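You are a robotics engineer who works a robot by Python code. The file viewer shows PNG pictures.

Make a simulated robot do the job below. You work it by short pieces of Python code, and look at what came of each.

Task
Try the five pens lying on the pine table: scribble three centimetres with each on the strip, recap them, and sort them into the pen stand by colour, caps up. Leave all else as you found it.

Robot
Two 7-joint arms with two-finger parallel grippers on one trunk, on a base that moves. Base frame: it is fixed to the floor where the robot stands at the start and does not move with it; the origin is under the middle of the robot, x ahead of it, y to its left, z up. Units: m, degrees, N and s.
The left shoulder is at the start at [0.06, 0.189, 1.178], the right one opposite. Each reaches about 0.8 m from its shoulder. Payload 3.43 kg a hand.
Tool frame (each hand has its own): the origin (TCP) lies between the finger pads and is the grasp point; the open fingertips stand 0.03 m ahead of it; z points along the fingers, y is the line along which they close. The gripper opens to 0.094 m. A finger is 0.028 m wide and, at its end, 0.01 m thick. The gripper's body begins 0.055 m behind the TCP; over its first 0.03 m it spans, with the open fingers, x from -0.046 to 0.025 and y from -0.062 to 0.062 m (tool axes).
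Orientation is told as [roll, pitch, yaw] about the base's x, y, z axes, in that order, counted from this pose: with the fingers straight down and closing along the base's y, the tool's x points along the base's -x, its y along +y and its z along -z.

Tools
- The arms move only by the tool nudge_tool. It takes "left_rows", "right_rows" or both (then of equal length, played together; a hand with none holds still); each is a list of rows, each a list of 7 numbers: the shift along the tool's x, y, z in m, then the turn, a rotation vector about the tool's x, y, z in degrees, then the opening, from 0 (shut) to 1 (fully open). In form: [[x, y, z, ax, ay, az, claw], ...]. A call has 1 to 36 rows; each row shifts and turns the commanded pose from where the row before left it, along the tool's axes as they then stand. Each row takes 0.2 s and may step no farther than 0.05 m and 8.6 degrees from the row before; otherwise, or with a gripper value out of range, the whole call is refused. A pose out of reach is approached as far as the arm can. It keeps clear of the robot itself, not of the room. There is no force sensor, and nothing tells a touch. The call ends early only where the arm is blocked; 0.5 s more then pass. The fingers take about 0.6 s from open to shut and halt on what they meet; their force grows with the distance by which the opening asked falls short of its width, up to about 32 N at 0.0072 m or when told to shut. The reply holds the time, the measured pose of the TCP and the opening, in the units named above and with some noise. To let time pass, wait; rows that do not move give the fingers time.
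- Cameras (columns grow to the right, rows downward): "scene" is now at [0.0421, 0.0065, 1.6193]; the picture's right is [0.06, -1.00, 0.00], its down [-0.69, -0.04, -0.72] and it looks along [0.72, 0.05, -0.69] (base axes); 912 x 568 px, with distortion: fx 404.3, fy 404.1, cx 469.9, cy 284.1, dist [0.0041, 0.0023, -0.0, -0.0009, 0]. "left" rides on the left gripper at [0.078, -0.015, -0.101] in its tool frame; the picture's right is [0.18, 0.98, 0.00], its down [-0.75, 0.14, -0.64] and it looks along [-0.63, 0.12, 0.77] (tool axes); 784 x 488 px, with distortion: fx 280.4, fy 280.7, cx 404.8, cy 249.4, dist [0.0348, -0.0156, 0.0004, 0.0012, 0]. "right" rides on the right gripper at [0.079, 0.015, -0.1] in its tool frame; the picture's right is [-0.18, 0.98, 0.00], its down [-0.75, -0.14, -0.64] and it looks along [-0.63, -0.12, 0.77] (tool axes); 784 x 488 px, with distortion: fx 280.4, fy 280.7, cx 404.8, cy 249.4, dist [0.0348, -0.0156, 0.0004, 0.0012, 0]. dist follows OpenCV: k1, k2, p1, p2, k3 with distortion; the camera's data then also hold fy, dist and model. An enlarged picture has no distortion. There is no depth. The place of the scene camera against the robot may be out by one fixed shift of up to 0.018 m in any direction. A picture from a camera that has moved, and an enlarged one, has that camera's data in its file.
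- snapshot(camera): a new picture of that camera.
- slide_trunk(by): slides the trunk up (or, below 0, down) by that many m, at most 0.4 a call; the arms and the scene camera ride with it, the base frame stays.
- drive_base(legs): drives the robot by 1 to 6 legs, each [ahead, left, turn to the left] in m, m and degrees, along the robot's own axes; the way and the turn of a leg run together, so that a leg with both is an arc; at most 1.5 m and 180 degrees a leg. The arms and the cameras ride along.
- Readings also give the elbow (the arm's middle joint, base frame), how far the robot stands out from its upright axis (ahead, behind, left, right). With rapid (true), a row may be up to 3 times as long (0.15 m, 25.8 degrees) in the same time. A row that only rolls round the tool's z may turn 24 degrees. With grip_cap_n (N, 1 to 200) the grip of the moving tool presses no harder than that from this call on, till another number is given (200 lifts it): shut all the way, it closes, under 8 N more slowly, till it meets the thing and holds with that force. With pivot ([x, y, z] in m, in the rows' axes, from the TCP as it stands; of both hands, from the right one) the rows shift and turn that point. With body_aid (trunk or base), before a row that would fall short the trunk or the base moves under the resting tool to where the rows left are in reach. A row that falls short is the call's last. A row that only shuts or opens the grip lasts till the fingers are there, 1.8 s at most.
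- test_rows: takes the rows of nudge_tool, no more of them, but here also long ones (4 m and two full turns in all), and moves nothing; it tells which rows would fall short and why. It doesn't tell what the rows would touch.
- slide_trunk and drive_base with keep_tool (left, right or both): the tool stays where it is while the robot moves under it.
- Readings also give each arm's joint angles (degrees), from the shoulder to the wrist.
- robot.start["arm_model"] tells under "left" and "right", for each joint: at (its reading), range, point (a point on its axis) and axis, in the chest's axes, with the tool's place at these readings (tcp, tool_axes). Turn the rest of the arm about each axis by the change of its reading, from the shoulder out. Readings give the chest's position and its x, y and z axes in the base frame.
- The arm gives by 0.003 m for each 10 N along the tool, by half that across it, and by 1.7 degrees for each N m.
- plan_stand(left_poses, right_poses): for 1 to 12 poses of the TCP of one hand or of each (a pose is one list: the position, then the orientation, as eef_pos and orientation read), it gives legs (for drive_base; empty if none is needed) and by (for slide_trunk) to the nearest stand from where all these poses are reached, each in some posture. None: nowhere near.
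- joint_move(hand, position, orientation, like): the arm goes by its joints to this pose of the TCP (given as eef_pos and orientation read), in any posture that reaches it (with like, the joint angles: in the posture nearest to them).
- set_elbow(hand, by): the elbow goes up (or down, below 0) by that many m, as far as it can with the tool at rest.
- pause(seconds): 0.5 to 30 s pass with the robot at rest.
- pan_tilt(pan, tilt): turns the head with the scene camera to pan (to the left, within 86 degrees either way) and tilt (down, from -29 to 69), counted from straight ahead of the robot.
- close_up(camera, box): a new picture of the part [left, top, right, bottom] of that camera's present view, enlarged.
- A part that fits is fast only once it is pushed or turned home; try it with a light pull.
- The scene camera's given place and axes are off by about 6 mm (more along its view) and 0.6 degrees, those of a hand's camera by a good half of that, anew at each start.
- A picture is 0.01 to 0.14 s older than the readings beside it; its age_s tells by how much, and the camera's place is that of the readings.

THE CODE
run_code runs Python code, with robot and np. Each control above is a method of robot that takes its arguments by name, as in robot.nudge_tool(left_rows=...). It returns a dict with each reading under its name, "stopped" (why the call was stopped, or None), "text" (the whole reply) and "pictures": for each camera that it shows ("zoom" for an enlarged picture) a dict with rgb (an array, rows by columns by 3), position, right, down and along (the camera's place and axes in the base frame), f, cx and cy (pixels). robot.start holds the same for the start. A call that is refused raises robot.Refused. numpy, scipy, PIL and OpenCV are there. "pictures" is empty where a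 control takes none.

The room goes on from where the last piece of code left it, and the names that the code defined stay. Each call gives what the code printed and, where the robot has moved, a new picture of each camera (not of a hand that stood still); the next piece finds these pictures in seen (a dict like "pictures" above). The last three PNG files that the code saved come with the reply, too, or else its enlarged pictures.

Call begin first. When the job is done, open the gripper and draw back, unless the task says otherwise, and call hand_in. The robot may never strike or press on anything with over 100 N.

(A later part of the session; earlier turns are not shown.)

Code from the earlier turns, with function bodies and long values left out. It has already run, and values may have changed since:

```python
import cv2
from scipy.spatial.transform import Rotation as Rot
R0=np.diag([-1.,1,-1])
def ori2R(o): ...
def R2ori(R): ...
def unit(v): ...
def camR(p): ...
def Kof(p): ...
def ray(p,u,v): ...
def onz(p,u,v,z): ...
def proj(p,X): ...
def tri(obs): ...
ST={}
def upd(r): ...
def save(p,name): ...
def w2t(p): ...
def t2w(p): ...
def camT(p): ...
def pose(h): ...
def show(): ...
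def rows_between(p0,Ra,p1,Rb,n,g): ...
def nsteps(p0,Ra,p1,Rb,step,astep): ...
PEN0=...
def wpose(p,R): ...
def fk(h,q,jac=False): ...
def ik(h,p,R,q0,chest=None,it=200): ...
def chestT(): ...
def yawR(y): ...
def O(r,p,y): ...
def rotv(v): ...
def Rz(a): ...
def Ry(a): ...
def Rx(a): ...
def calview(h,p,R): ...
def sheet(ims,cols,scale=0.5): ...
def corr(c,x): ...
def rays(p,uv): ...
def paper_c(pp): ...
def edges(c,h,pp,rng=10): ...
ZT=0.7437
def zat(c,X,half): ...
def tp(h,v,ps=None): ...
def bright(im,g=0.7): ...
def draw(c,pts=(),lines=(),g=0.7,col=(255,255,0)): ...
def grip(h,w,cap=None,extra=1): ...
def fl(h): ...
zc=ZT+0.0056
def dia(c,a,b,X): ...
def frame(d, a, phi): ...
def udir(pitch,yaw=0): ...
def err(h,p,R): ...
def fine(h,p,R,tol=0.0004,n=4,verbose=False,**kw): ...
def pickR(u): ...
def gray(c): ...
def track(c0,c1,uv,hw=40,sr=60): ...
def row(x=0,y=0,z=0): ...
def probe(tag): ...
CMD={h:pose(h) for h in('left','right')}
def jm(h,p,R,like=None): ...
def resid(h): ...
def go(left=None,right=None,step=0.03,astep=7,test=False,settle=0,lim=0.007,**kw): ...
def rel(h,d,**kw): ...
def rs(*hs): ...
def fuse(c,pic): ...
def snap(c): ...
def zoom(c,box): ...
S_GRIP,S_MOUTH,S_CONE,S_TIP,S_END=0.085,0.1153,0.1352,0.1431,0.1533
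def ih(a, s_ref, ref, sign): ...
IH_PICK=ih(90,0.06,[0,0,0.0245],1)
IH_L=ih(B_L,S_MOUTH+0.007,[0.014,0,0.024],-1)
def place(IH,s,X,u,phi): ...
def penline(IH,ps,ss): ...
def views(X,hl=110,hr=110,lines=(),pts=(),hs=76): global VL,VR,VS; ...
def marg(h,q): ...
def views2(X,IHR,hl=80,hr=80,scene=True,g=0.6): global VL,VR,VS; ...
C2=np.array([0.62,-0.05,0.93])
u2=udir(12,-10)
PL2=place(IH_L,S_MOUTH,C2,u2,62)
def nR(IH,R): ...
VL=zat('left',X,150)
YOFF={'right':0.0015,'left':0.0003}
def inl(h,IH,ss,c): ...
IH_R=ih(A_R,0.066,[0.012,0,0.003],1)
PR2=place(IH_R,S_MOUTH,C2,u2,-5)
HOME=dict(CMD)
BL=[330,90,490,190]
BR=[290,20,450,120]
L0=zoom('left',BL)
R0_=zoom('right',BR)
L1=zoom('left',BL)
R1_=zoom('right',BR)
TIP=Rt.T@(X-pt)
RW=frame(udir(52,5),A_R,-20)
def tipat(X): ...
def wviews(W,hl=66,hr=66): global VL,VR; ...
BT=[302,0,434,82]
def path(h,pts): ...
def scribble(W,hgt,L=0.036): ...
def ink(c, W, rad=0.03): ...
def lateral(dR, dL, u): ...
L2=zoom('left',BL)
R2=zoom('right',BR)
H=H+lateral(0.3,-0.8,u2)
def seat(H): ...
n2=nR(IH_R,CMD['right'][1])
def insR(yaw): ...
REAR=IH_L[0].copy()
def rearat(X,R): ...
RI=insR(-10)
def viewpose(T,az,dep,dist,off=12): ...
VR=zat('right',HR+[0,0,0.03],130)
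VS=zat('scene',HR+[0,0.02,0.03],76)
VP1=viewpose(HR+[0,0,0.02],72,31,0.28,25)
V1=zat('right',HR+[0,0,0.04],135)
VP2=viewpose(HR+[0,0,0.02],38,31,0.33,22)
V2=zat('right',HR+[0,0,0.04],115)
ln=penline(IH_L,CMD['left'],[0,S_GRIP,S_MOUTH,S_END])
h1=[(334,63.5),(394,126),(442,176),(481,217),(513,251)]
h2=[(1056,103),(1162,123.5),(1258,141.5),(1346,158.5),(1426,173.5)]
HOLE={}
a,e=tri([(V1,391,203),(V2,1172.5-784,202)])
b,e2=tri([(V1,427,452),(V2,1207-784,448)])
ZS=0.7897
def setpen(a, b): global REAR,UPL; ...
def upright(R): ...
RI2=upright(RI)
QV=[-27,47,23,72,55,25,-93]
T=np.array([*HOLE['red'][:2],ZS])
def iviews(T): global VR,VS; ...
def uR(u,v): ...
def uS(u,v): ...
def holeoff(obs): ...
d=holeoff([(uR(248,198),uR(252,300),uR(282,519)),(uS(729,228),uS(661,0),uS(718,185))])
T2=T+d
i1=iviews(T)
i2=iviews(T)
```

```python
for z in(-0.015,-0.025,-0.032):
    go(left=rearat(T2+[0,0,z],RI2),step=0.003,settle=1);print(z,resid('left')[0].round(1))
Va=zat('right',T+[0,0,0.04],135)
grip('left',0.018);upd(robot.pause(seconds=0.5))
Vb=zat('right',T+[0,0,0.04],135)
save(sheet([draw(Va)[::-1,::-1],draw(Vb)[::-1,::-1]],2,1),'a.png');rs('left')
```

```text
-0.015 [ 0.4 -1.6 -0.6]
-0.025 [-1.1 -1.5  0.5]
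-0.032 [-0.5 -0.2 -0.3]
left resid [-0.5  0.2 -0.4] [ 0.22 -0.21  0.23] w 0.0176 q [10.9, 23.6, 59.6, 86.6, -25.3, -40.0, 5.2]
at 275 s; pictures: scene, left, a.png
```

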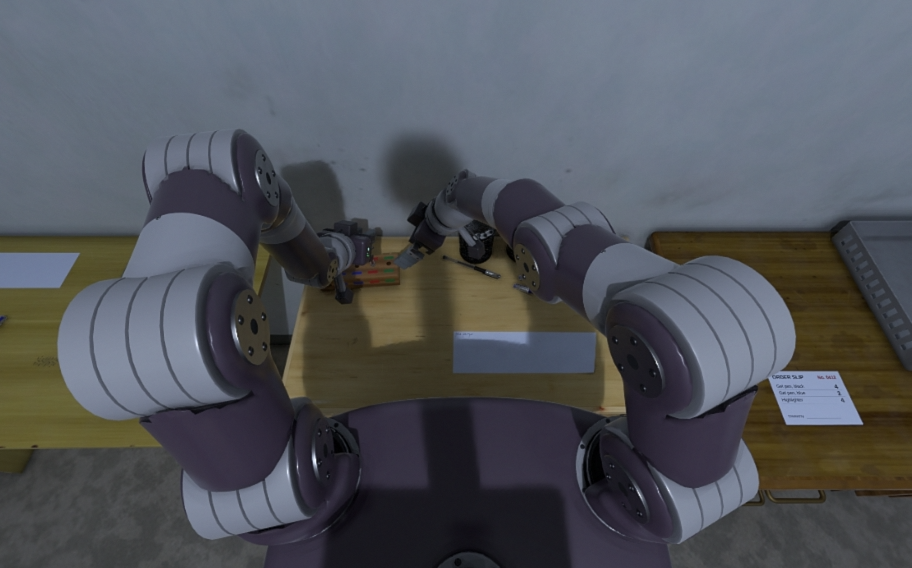

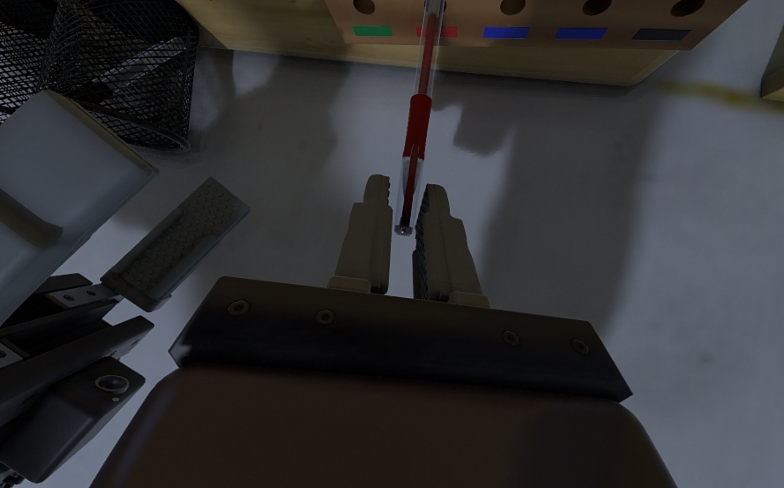

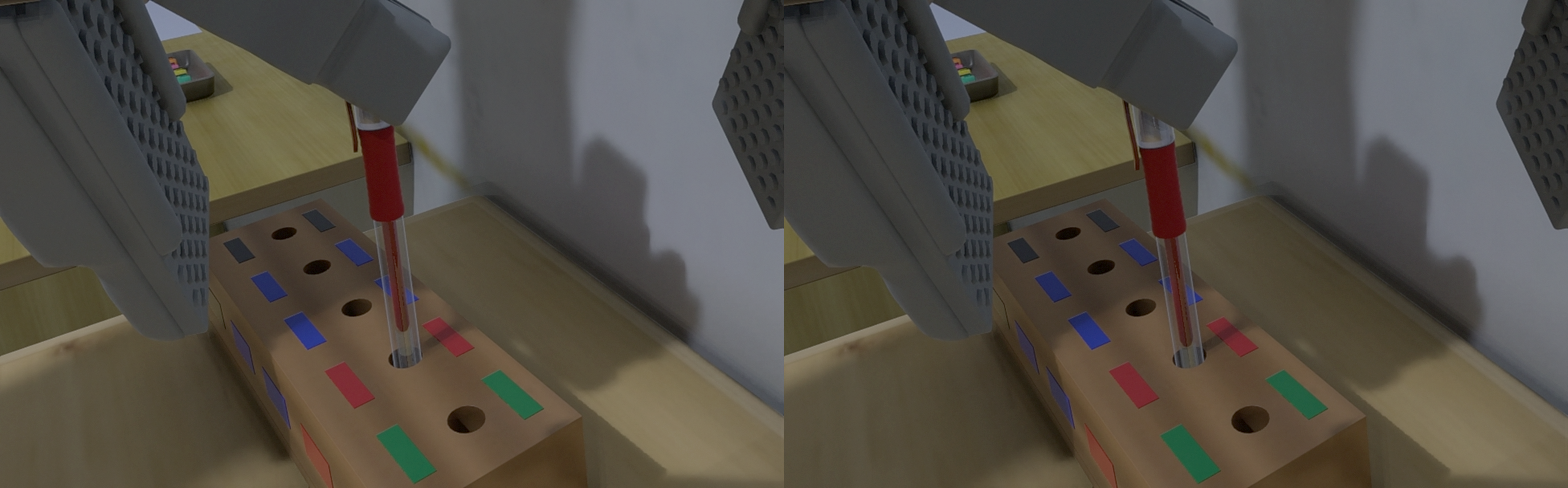

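```python
grip('left',0.022)
rel('left',-CMD['left'][1][:,2]*0.07,step=0.015)
LPARK=(np.array([0.58,0.24,0.99]),insR(-30))
go(left=LPARK)
go(right=(np.array([0.62,-0.02,0.98]),None))
grip('right',0.022)
def gridpose(k):
    a,b=PEN0[k];u=unit(b-a);return a+u*0.06+np.array([-0.008,-0.004,0]),pickR(u)
G,RP=gridpose('blueN')
go(right=(np.array([0.60,-0.15,0.98]),Rz(10)@R0))
print(ST['right_joint angles'])
hp=np.array([G[0],G[1]+0.03,0.90]);q,e=ik('right',hp,RP,[0,40,20,90,0,30,108]);print(q,e)
jm('right',hp,RP,q)
go(right=([G[0]+0.005,G[1]+0.03,0.83],RP),settle=2);rs()
Vp=zat('right',G+np.array([0.02,0.01,0]),230);save(draw(Vp),'a.png')
```

```text
[-16.5, 0.8, 61.0, 82.7, 0.0, 35.5, 7.3]
[ -3.4159  44.5991  17.0993  95.5376   0.1042  22.7993 112.6954] 1.823662787259656e-16
left resid [-0.6 -0.1  0.4] [ 0.22 -0.01  0.23] w 0.0217 q [46.9, -0.7, 64.9, 100.6, -90.4, -48.3, 19.8]
right resid [ 0.9 -1.3  1.1] [ 0.19 -0.06 -0.02] w 0.022 q [-3.3, 37.2, 56.4, 59.2, 0.5, 27.1, 112.2]
at 287 s; pictures: scene, right, left, a.png
```

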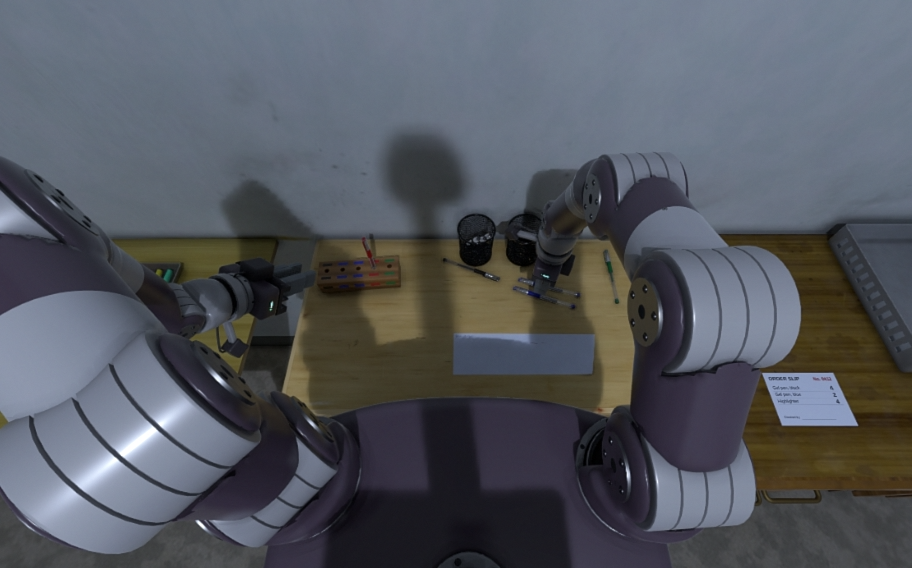

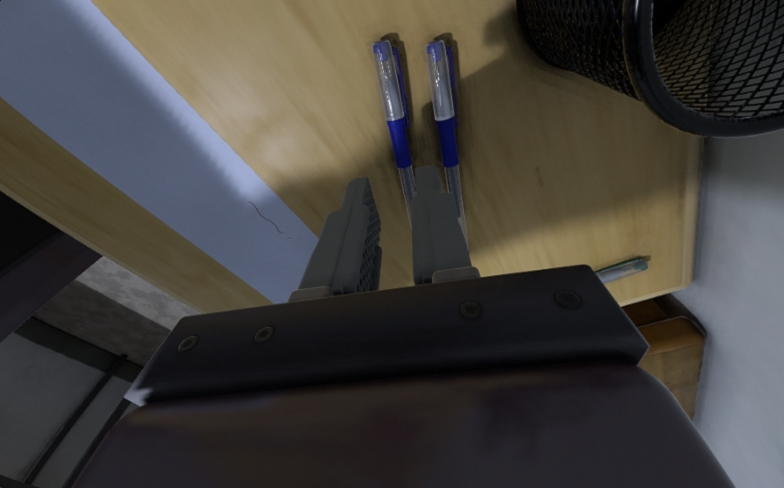

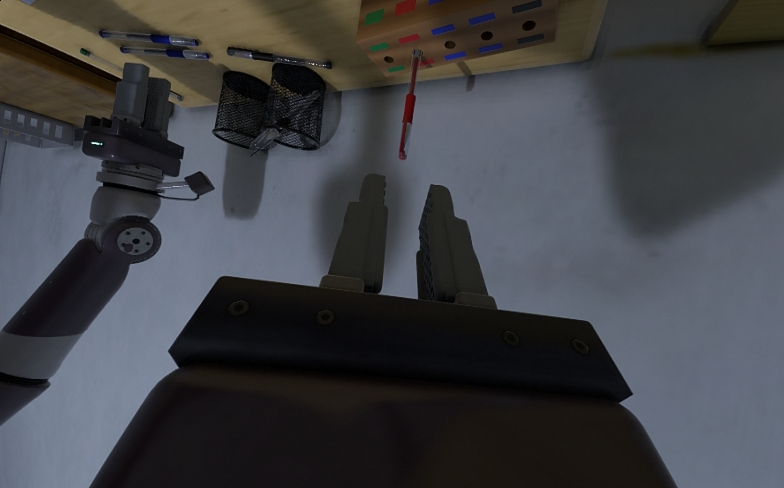

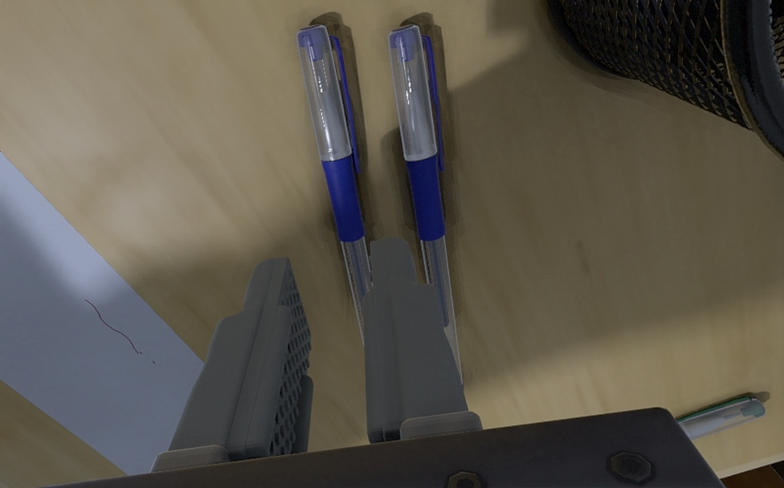

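```python
def penfrom(c,cap_uv,grip_uv):
    e=onz(c,*cap_uv,zc);g=onz(c,*grip_uv,zc);u=unit(e-g);print('cap-grip len',np.linalg.norm(e-g).round(4),'dir',np.degrees(np.arctan2(u[1],u[0])).round(1))
    return (e-u*S_END+g-u*S_GRIP)/2,u
PEN={}
PEN['blueN']=penfrom(Vp,(311,27),(352,238));PEN['blueF']=penfrom(Vp,(404,27),(432,236));print(PEN)
def hover(k,s=0.06,h=0.012):
    global G,RP
    r0,u=PEN[k];G=r0+u*s;RP=pickR(u);G=G-RP[:,1]*0.001
    go(right=([G[0],G[1],max(CMD['right'][0][2],0.81)],RP))
    go(right=([G[0],G[1],ZT+0.030+h],RP),step=0.01,settle=2);rs('right')
    c=zat('right',r0+u*0.07,170);p,R=c['tool'];q=p+R[:,1]*0.001;q[2]=zc
    save(draw(c,[q,q+R[:,0]*(S_GRIP-s)],[[q-R[:,0]*s,q+R[:,0]*(S_END-s)]]),'a.png');return c
Vh=hover('blueN')
```

```text
cap-grip len 0.0676 dir 71.2
cap-grip len 0.0673 dir 73.8
{'blueN': (array([ 0.6526, -0.3127,  0.7493]), array([0.3216, 0.9469, 0.    ])), 'blueF': (array([ 0.6838, -0.3284,  0.7493]), array([0.2783, 0.9605, 0.    ]))}
right resid [-0.5 -1.5 -1. ] [ 0.19 -0.06  0.06] w 0.022 q [1.3, 42.7, 56.9, 57.0, 0.6, 23.3, 107.5]
at 289 s; pictures: scene, right, a.png
```

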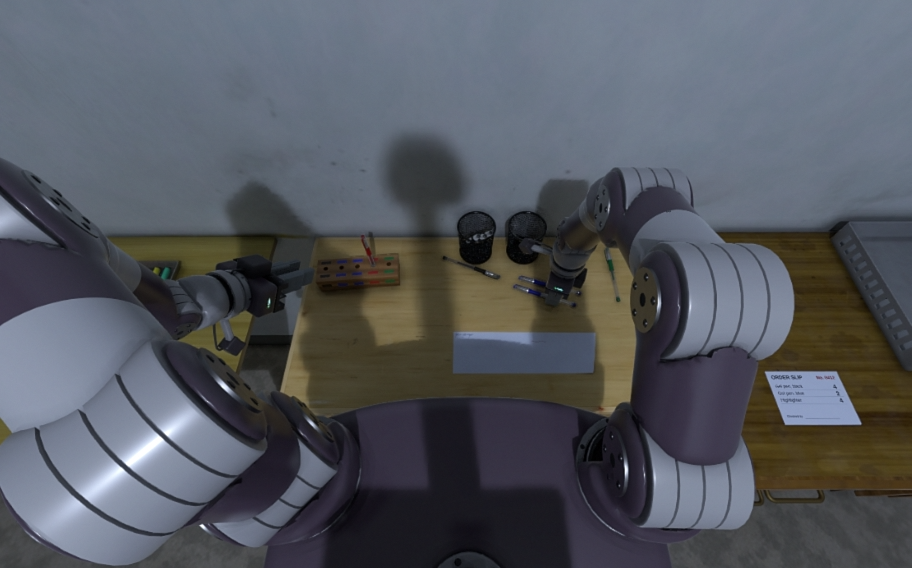

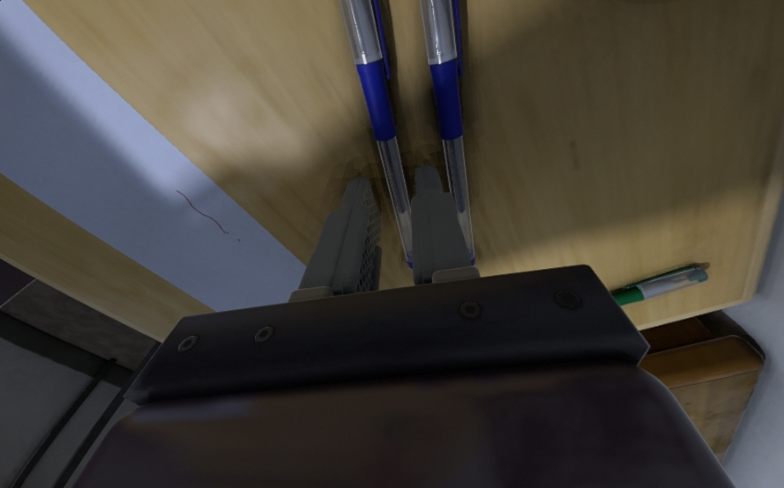

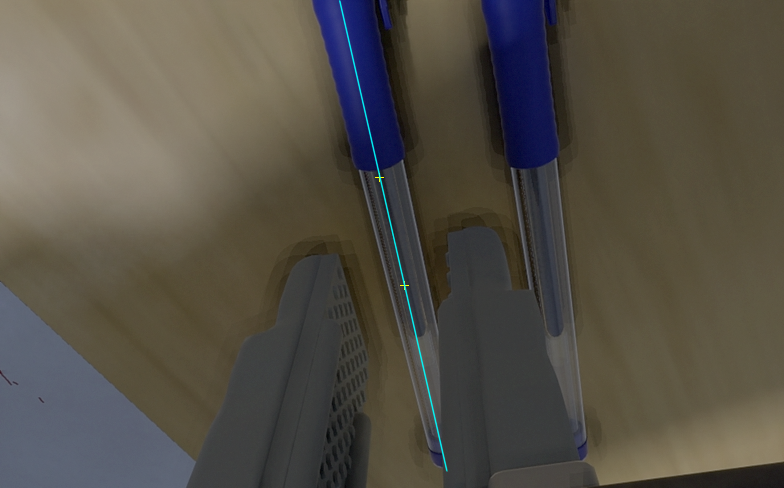

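```python
def grab():
    go(right=([G[0],G[1],ZT+0.030+0.001],RP),step=0.004,settle=1);rs('right')
    grip('right',0,cap=15);grip('right',0,cap=200);rs('right')
    rel('right',[0,0,0.03],step=0.01);rs('right')
    assert 0.006<ST['right_grip_width']<0.011
grab()
rel('right',[-0.04,0,0.10])
QL2=[5,41,45,106,-60,-84,107]
def present(phiR=5):
    global PRH
    PRH=place(IH_PICK,S_MOUTH,C2,u2,phiR)
    go(right=PRH)
    pre=PL2[0]-PL2[1][:,2]*0.09
    jm('left',pre,PL2[1],ik('left',pre,PL2[1],QL2)[0])
    go(left=(PL2[0]-PL2[1][:,2]*0.035,PL2[1]),settle=2);rs()
    hviews()
def hviews():
    global VL,VR
    X=penline(IH_PICK,CMD['right'],[S_MOUTH])[0];VL=zat('left',X,100);VR=zat('right',X,110)
    off=VL['tool'][1].T@(PL2[0]-CMD['left'][0])
    ln=penline((IH_L[0]+off*[1,0,1]+[0,YOFF['left'],0],IH_L[1]),VL['tool'],[0,S_GRIP,S_MOUTH,S_END])
    save(sheet([draw(VL,ln,[ln],0.6)[:,150:630],draw(VR,inl('right',IH_PICK,[S_GRIP,S_MOUTH],VR),[inl('right',IH_PICK,[0,S_END],VR)],0.6)[:,150:630]],2,1),'a.png')
present()
```

```text
right resid [-0.5 -1.8  0.7] [ 0.19 -0.06  0.06] w 0.0218 q [1.4, 45.1, 56.5, 55.5, 0.6, 22.8, 107.5]
right resid [-0.4 -1.4  0.7] [-0.03  0.22  0.06] w 0.0077 q [1.1, 45.4, 56.2, 55.3, -0.4, 23.4, 108.7]
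right resid [-1.2 -0.8  1.3] [-0.06  0.13  0.06] w 0.0077 q [1.0, 38.5, 56.8, 59.7, -0.3, 25.1, 108.7]
left resid [-0.5 -0.2 -0.1] [-0.03 -0.07 -0.19] w 0.0217 q [13.1, 41.1, 50.7, 102.9, -67.7, -82.8, 103.7]
right resid [-0.   1.1  0.3] [-0.  -0.  -0.1] w 0.0077 q [-30.7, 7.8, 62.0, 70.1, -17.2, 45.5, 143.7]
at 299 s; pictures: scene, right, left, a.png
```

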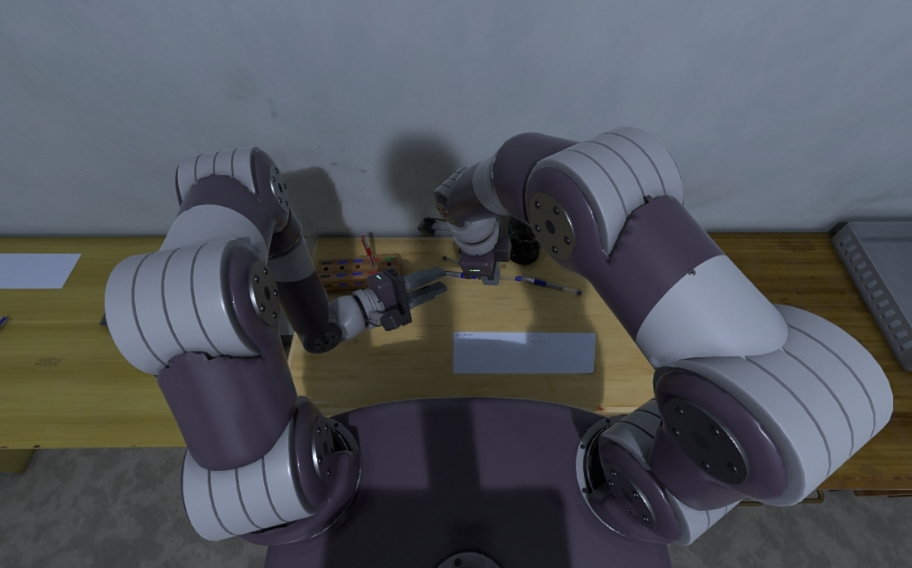

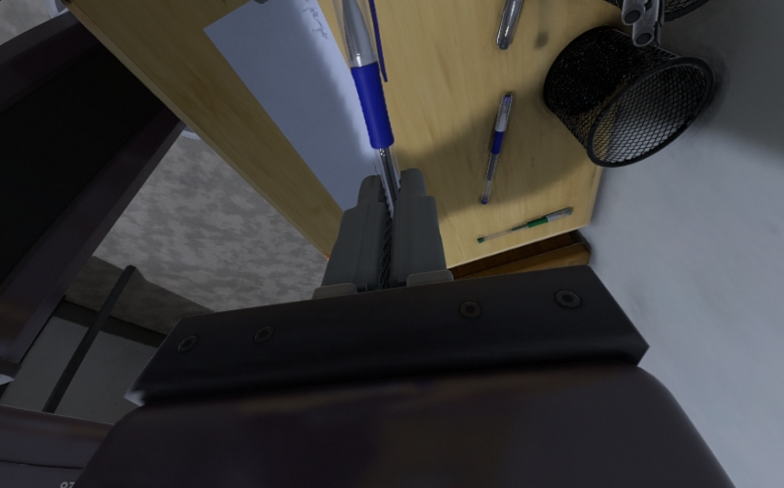

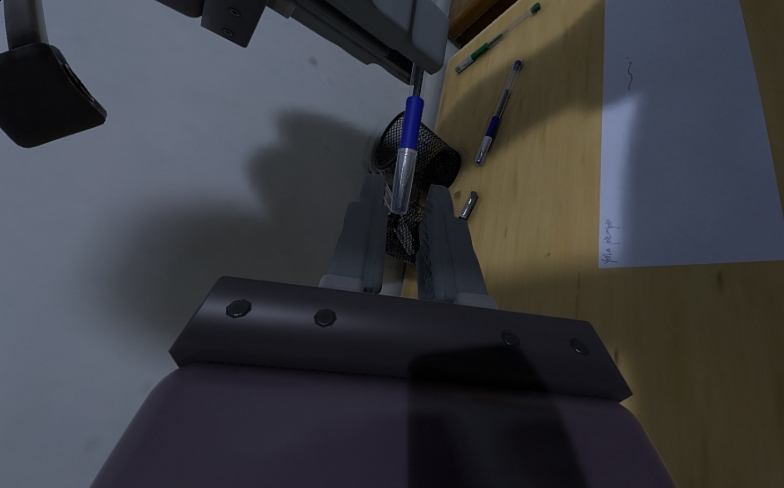

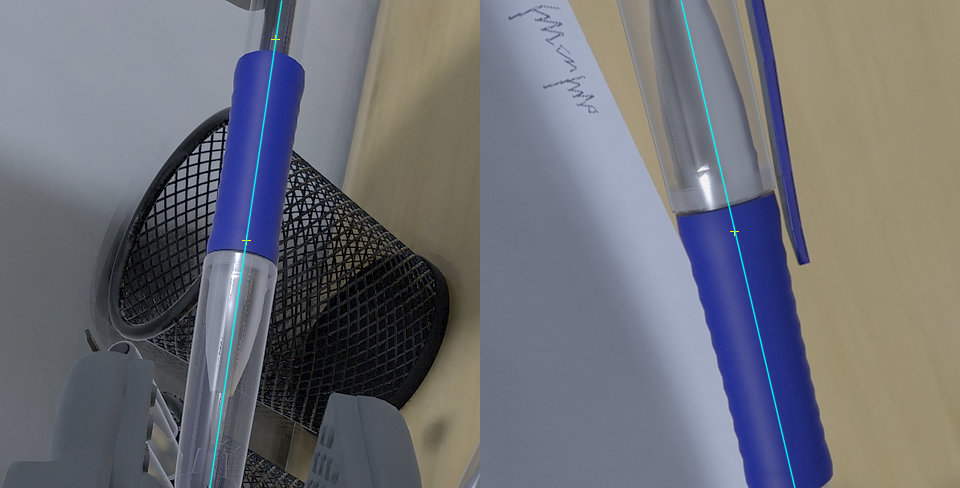

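```python
def takecap(P,u,du,dy):
    go(left=(P[0]+u*du*1e-3+P[1][:,1]*dy*1e-3,P[1]),step=0.01,settle=2)
    c=zoom('left',[310,110,510,234]);a=draw(c,inl('left',IH_L,[S_GRIP,S_MOUTH],c),[inl('left',IH_L,[0,S_END],c)],0.6)[:,200:600]
    grip('left',0,cap=12);grip('left',0,cap=200);rs('left')
    assert 0.009<ST['left_grip_width']<0.0112
    grip('right',0.026)
    rel('right',-CMD['right'][1][:,2]*0.04,step=0.015)
    c=zoom('left',[310,110,510,234]);b=draw(c,inl('left',IH_L,[S_GRIP,S_MOUTH],c),[inl('left',IH_L,[0,S_END],c)],0.6)[:,200:600]
    save(sheet([a,b],2,0.8),'b.png')
QR2=[-5,27,27,109,74,34,39]
def deep_pre():
    global n2
    n2=nR(IH_R,PR2[1])
    go(right=(PR2[0]+n2*0.075,PR2[1]))
    jm('right',PR2[0]+n2*0.065,PR2[1],ik('right',PR2[0]+n2*0.065,PR2[1],QR2)[0])
    go(left=PL2,settle=1)
    go(right=(PR2[0]+n2*0.012+PR2[1][:,1]*0.001,PR2[1]),step=0.012,settle=2);rs()
    dviews()
def dviews():
    global VL,VR
    X=C2-u2*0.03;VL=zat('left',X,130);VR=zat('right',X,130)
    off=VR['tool'][1].T@(PR2[0]-CMD['right'][0])
    ln=penline((IH_R[0]+off*[1,0,1]+[0,0.001,0],IH_R[1]),VR['tool'],[0,S_GRIP,S_MOUTH,S_END])
    save(sheet([draw(VL,inl('left',IH_L,[S_GRIP,S_MOUTH],VL),[inl('left',IH_L,[0,S_END],VL)],0.6)[:,150:630],draw(VR,ln,[ln],0.6)[:,150:630]],2,1),'a.png')
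takecap(PL2,u2,2.0,-0.6);deep_pre()
```

```text
left resid [-1.2 -2.1  1.1] [ 0.17 -0.16 -0.33] w 0.0108 q [5.7, 42.0, 49.2, 101.0, -60.9, -83.1, 106.5]
left resid [ 1.1 -0.1  0.5] [-0.04 -0.2  -0.14] w 0.0107 q [5.7, 42.9, 51.9, 97.2, -60.9, -83.2, 106.7]
right resid [-0.2  0.4 -0.8] [ 0.27 -0.09  0.19] w 0.0257 q [-5.0, 0.2, 79.0, 69.3, 56.6, 40.8, 60.8]
at 311 s; pictures: scene, right, left, b.png, a.png
```

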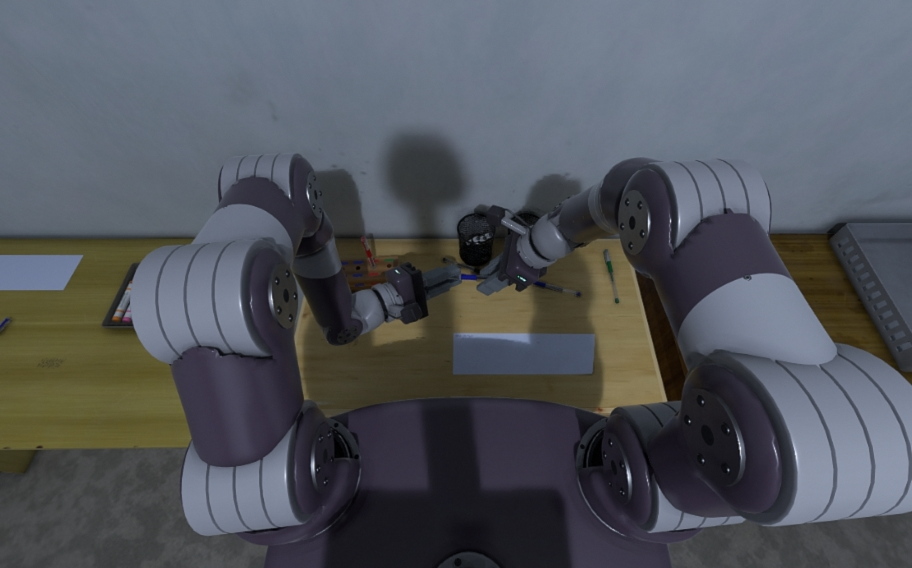

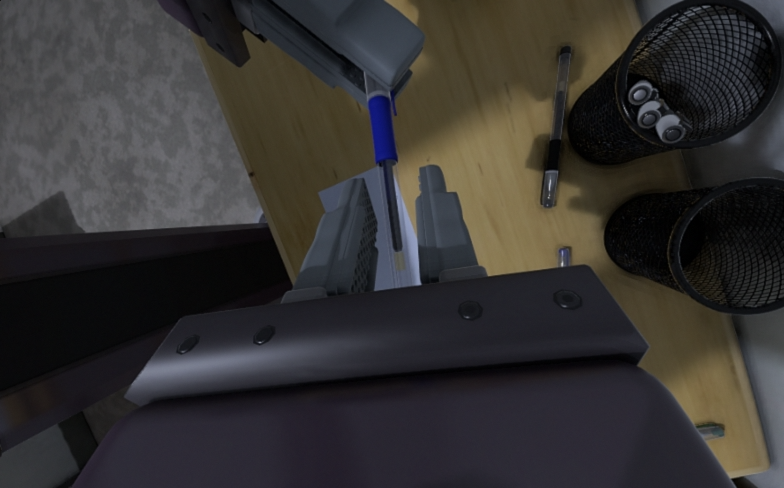

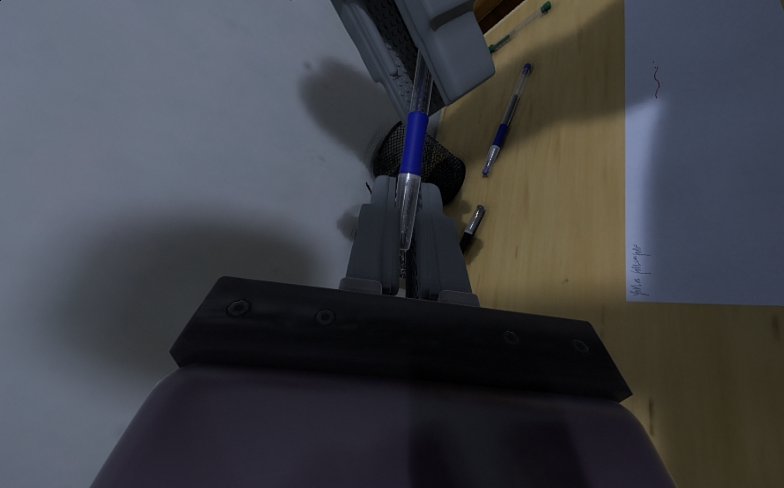

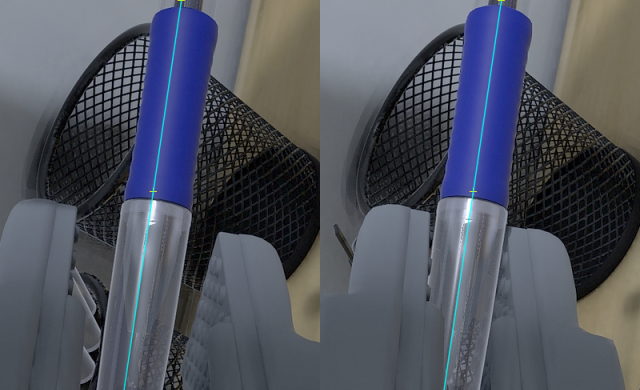

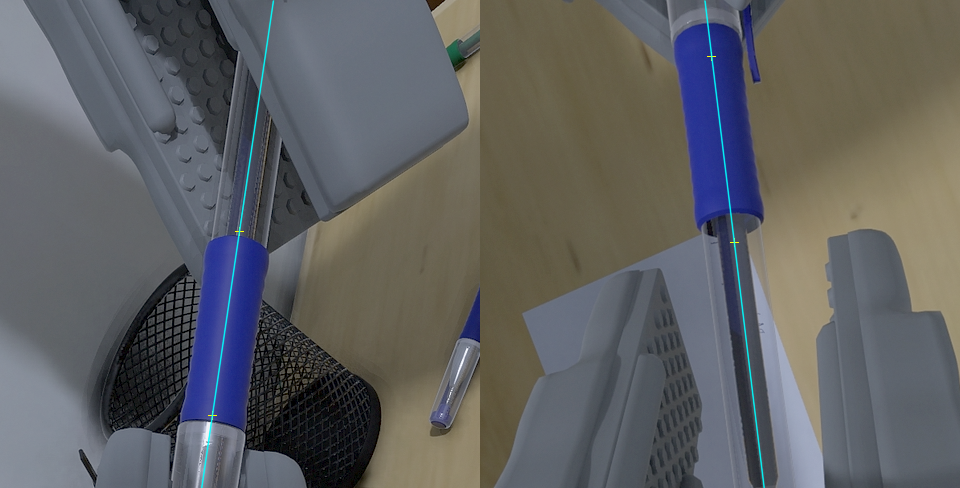

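```python
def deep_close(du,dy):
    go(right=(PR2[0]+u2*du*1e-3+PR2[1][:,1]*(0.001+dy*1e-3),PR2[1]),step=0.004,settle=2)
    c=zoom('right',[290,60,490,184]);a=draw(c,inl('right',IH_R,[S_GRIP,S_MOUTH],c),[inl('right',IH_R,[0,S_END],c)],0.6)[:,200:600]
    grip('right',0,cap=12);grip('right',0,cap=200);rs('right')
    assert 0.011<ST['right_grip_width']<0.0135
    return a
def recap_grip(du,dy=0):
    grip('left',0.02);rel('left',u2*du*1e-3+CMD['left'][1][:,1]*dy*1e-3,step=0.003,settle=2);grip('left',0,cap=12);grip('left',0,cap=200);rs('left')
YOFF['right']=0.001
def uncap(extra=()):
    global HOME,L0,L1,R1_,R0_
    HOME=dict(CMD);L0=zoom('left',BL);R0_=zoom('right',BR)
    go(right=(HOME['right'][0]-u2*0.010,None),step=0.0015,lim=0.012)
    go(right=(HOME['right'][0]-u2*0.040,None),step=0.005,settle=2);rs()
    L1=zoom('left',BL);R1_=zoom('right',BR)
    ims=[draw(L0,inl('left',IH_L,[S_GRIP,S_MOUTH],L0),g=0.6)[:,230:560],draw(L1,g=0.6)[:,230:560],draw(R1_,inl('right',IH_R,[S_MOUTH,S_TIP],R1_),g=0.6)[:,230:560]]
    save(sheet(ims+[e[:,:330] for e in extra],4,1),'a.png')
a=deep_close(4,-0.3);recap_grip(3);uncap([a])
```

```text
right resid [-1.1  0.3 -0.1] [0.02 0.15 0.2 ] w 0.0122 q [-5.5, 2.0, 79.7, 68.1, 57.7, 39.8, 60.0]
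left resid [-0.9  0.2  0.2] [ 0.04  0.13 -0.18] w 0.0102 q [6.4, 43.1, 51.8, 97.2, -61.6, -82.9, 107.0]
left resid [-1.   0.2  0.4] [-0.03  0.2  -0.18] w 0.0102 q [6.5, 43.0, 51.8, 97.2, -61.7, -82.9, 107.0]
right resid [-0.2  1.  -0.4] [-0.08  0.17  0.2 ] w 0.0122 q [1.1, -1.0, 79.5, 71.5, 54.1, 42.4, 56.9]
at 320 s; pictures: scene, right, left, a.png
```

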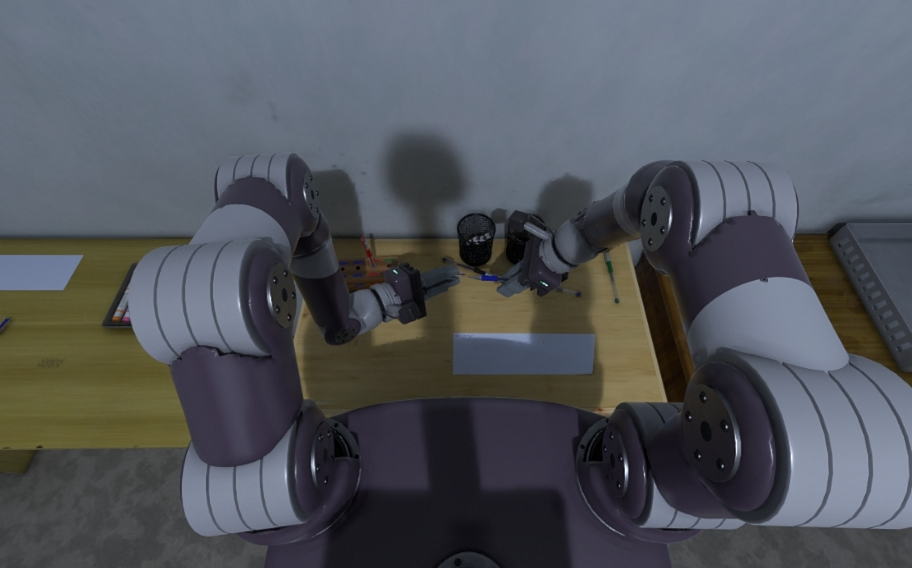

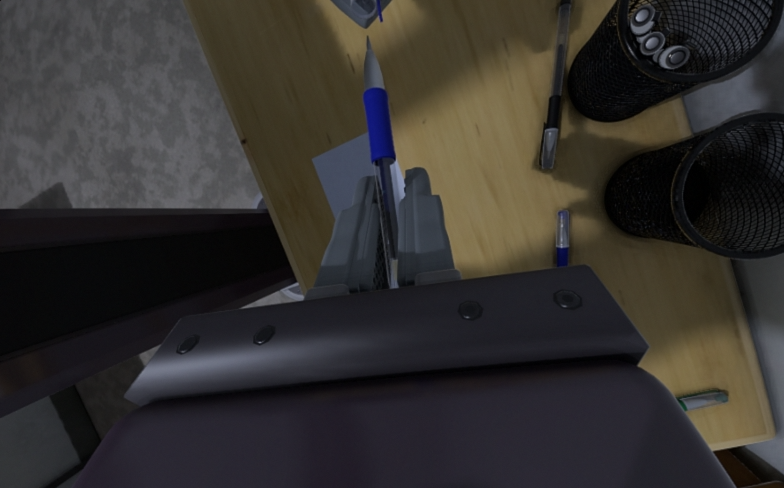

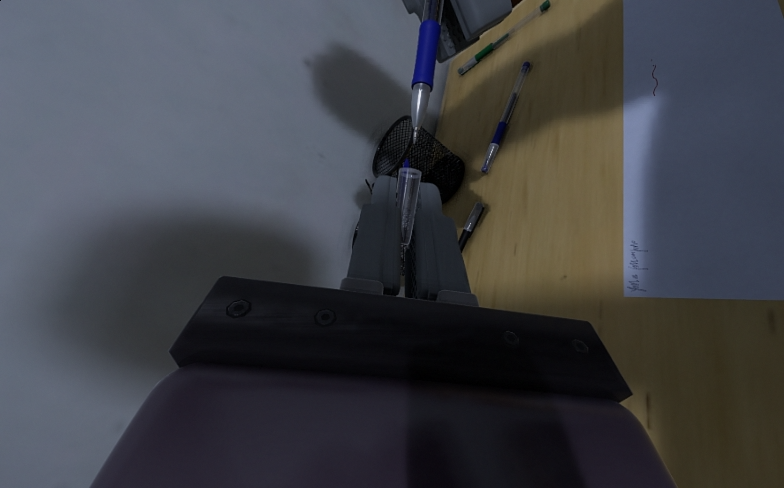

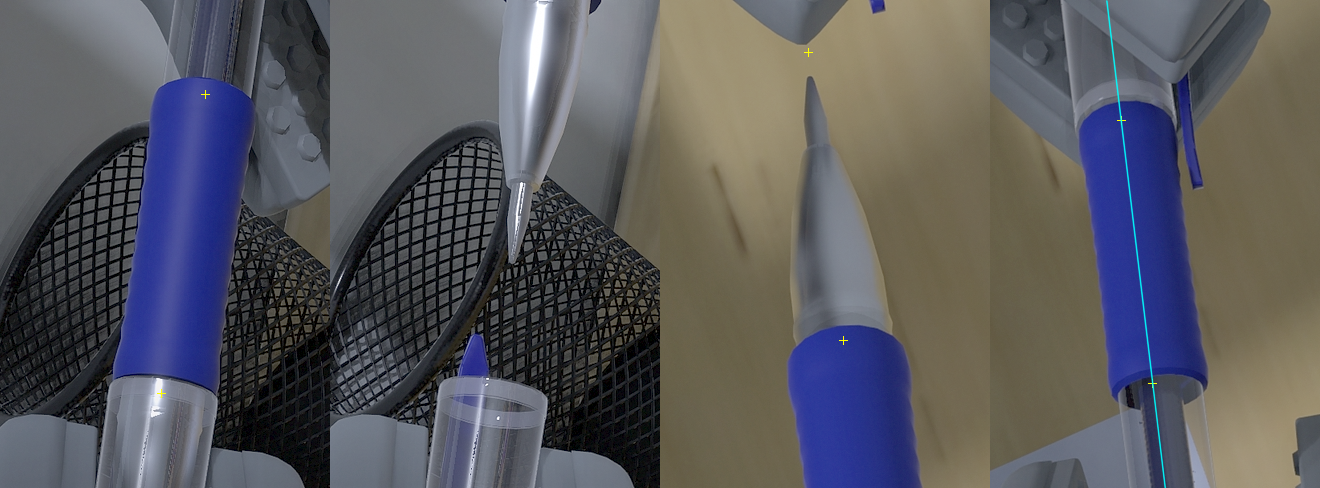

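```python
def tipcheck(luv,ruv):
    X,e=tri([(L1,*luv),(R1_,*ruv)]);pt,Rt=R1_['tool'];t=Rt.T@(X-pt);print('tip',t,'vs red',((t-TIP)*1e3).round(1),'height diff',round((RW@(t-TIP))[2]*1e3,1))
tipcheck((413,263),(380,77))
def topaper(W,hs=(8,5)):
    go(right=(HOME['right'][0]-u2*0.09,None))
    go(right=tipat(W+[0,0,0.09]));ims=[]
    for i,hgt in enumerate(hs):
        go(right=tipat(W+[0,0,hgt*1e-3]),step=0.02 if i==0 else 0.002,settle=2);print(hgt,resid('right')[0].round(1))
        ims.append(draw(zoom('right',BT),g=0.7)[60:330,280:560])
    save(sheet(ims,len(hs),1.3),'a.png');rs('right')
W0=np.array([0.565,-0.135,ZT]);topaper(W0,(8,6,4))
```

```text
tip [0.0642 0.0004 0.0563] vs red [-0.5 -0.2  1. ] height diff -0.8
8 [1.5 0.4 0.9]
6 [ 0.7 -0.1  1. ]
4 [1.6 1.3 2.1]
right resid [1.6 1.3 2.1] [0.02 0.   0.15] w 0.0122 q [-13.1, 30.2, 66.4, 64.9, -5.3, 33.3, 118.5]
at 326 s; pictures: scene, right, a.png
```

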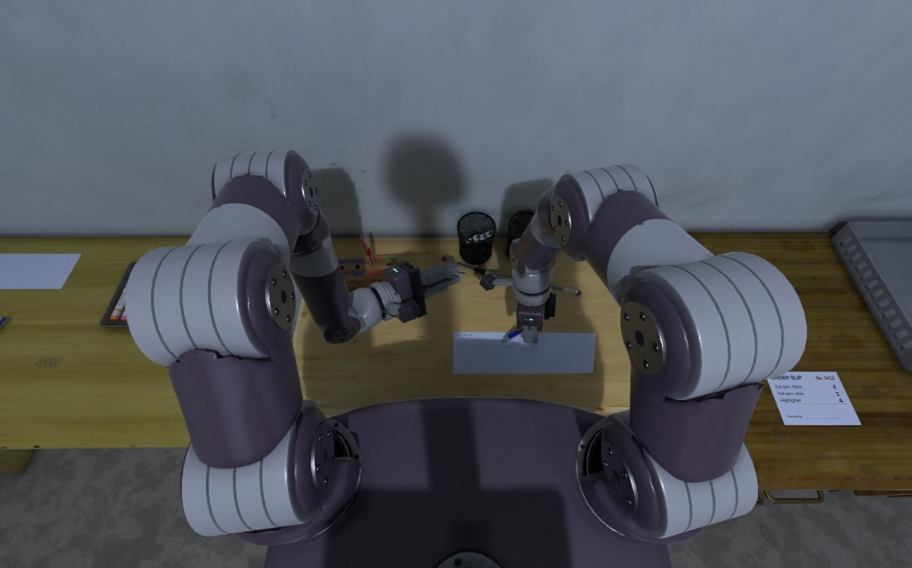

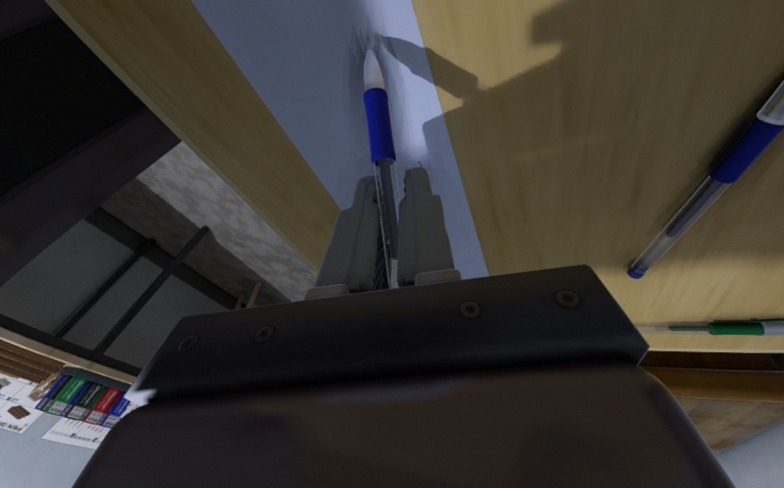

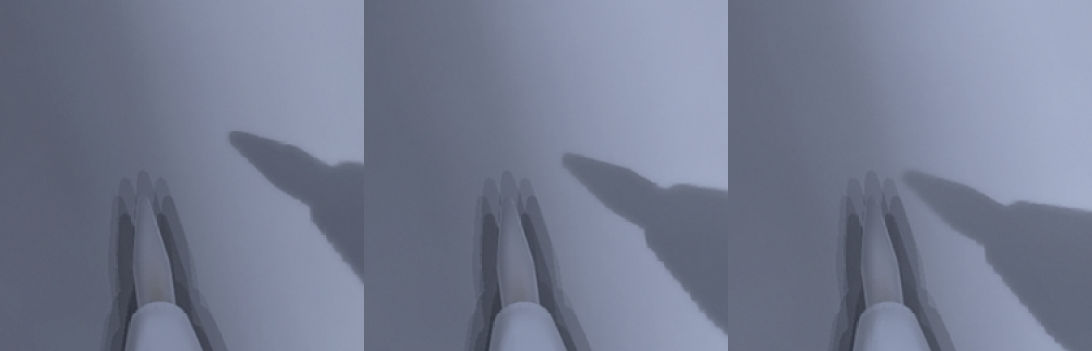

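```python
def scribble(W,hgt,L=0.042):
    n=14;pts=[tipat(W+[0,0,hgt+0.002])[0]]+[tipat(W+[0,0,hgt])[0]]*2
    for i in range(1,n+1): pts.append(tipat(W+[0.002*np.sin(i*np.pi/3),-L*i/n,hgt])[0])
    pts+=[pts[-1]]*2
    path('right',pts);print('end of stroke',resid('right')[0].round(1))
    rel('right',[0,0,0.012],step=0.004)
    go(right=tipat(W+[0,-0.06,0.03]),settle=1)
    c=zat('left',W+[0,-0.02,0],66);res=ink(c,W+[0,-0.02,0]);print('ink',res);save(draw(c)[60:-60,150:-150],'b.png');return res
def tocap(W):
    go(right=tipat(W+[0,-0.06,0.10]))
    go(right=(HOME['right'][0]-u2*0.09,HOME['right'][1]))
    go(right=(HOME['right'][0]-u2*0.040,None),step=0.015)
    go(right=(HOME['right'][0]-u2*0.029,None),step=0.004,settle=2);rs();cviews()
def cviews():
    global L2,R2
    L2=zoom('left',BL);R2=zoom('right',[290,0,450,100])
    save(sheet([draw(c,g=0.6)[:,230:560] for c in(L2,R2)],2,1),'a.png')
res=scribble(W0,-0.0004)
if res and max(r[1] for r in res)>33: tocap(W0)
```

```text
end of stroke [1.3 0.6 1.1]
ink [(array([ 0.5642, -0.1565,  0.7437]), np.float64(42.2), np.float64(42.6))]
left resid [-0.5 -0.2  0.2] [ 0.04  0.13 -0.38] w 0.0102 q [6.4, 41.2, 51.6, 98.7, -61.6, -82.7, 107.5]
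right resid [ 1.7 -0.3  0. ] [-0.12  0.01 -0.01] w 0.0123 q [-0.7, 1.3, 73.6, 76.0, 56.1, 40.9, 56.5]
at 338 s; pictures: scene, right, b.png, a.png
```

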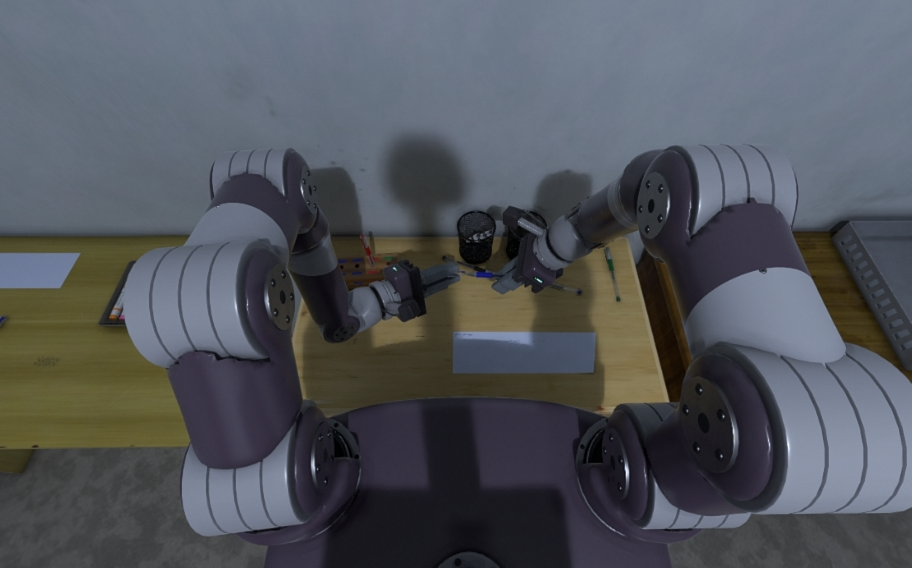

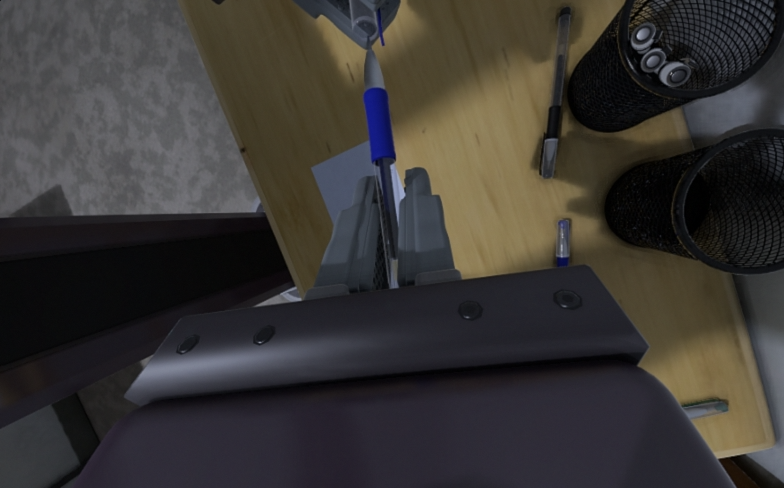

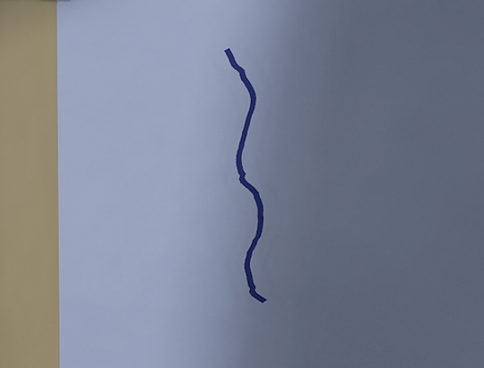

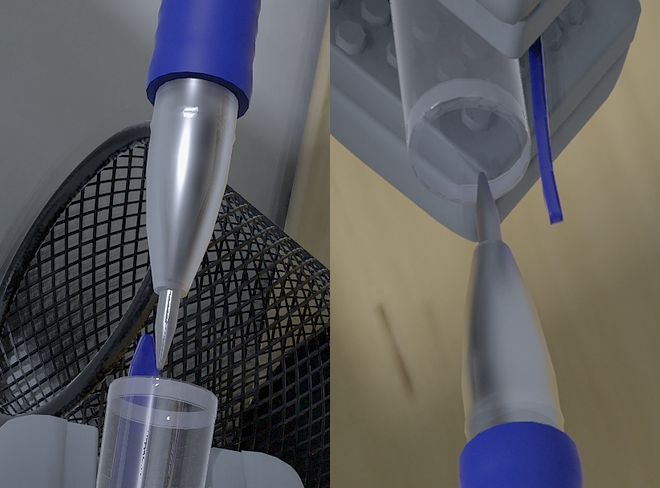

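```python
def recap(dR,dL):
    global H
    H=HOME['right'][0]+lateral(dR,dL,u2)
    go(right=(H-u2*0.024,None),step=0.003)
    go(right=(H-u2*0.010,None),step=0.003,settle=2)
    a=draw(zoom('left',[345,130,475,211]),g=0.6)[:,250:560];b=draw(zoom('right',[310,40,440,121]),g=0.6)[:,230:540]
    save(sheet([b,a]+seat(H),7,0.7),'a.png')
recap(1.0,-0.6)
```

```text
-4 along [-0.3, -0.3] 0.0102 0.0123
0 along [-0.3, -0.0] 0.0102 0.0123
6 along [2.9, -2.3] 0.0102 0.0123
-2 along [-0.3, 1.8] 0.0102 0.0123
0.5 along [-0.7, 0.3] 0.0102 0.0123
at 345 s; pictures: scene, right, a.png
```

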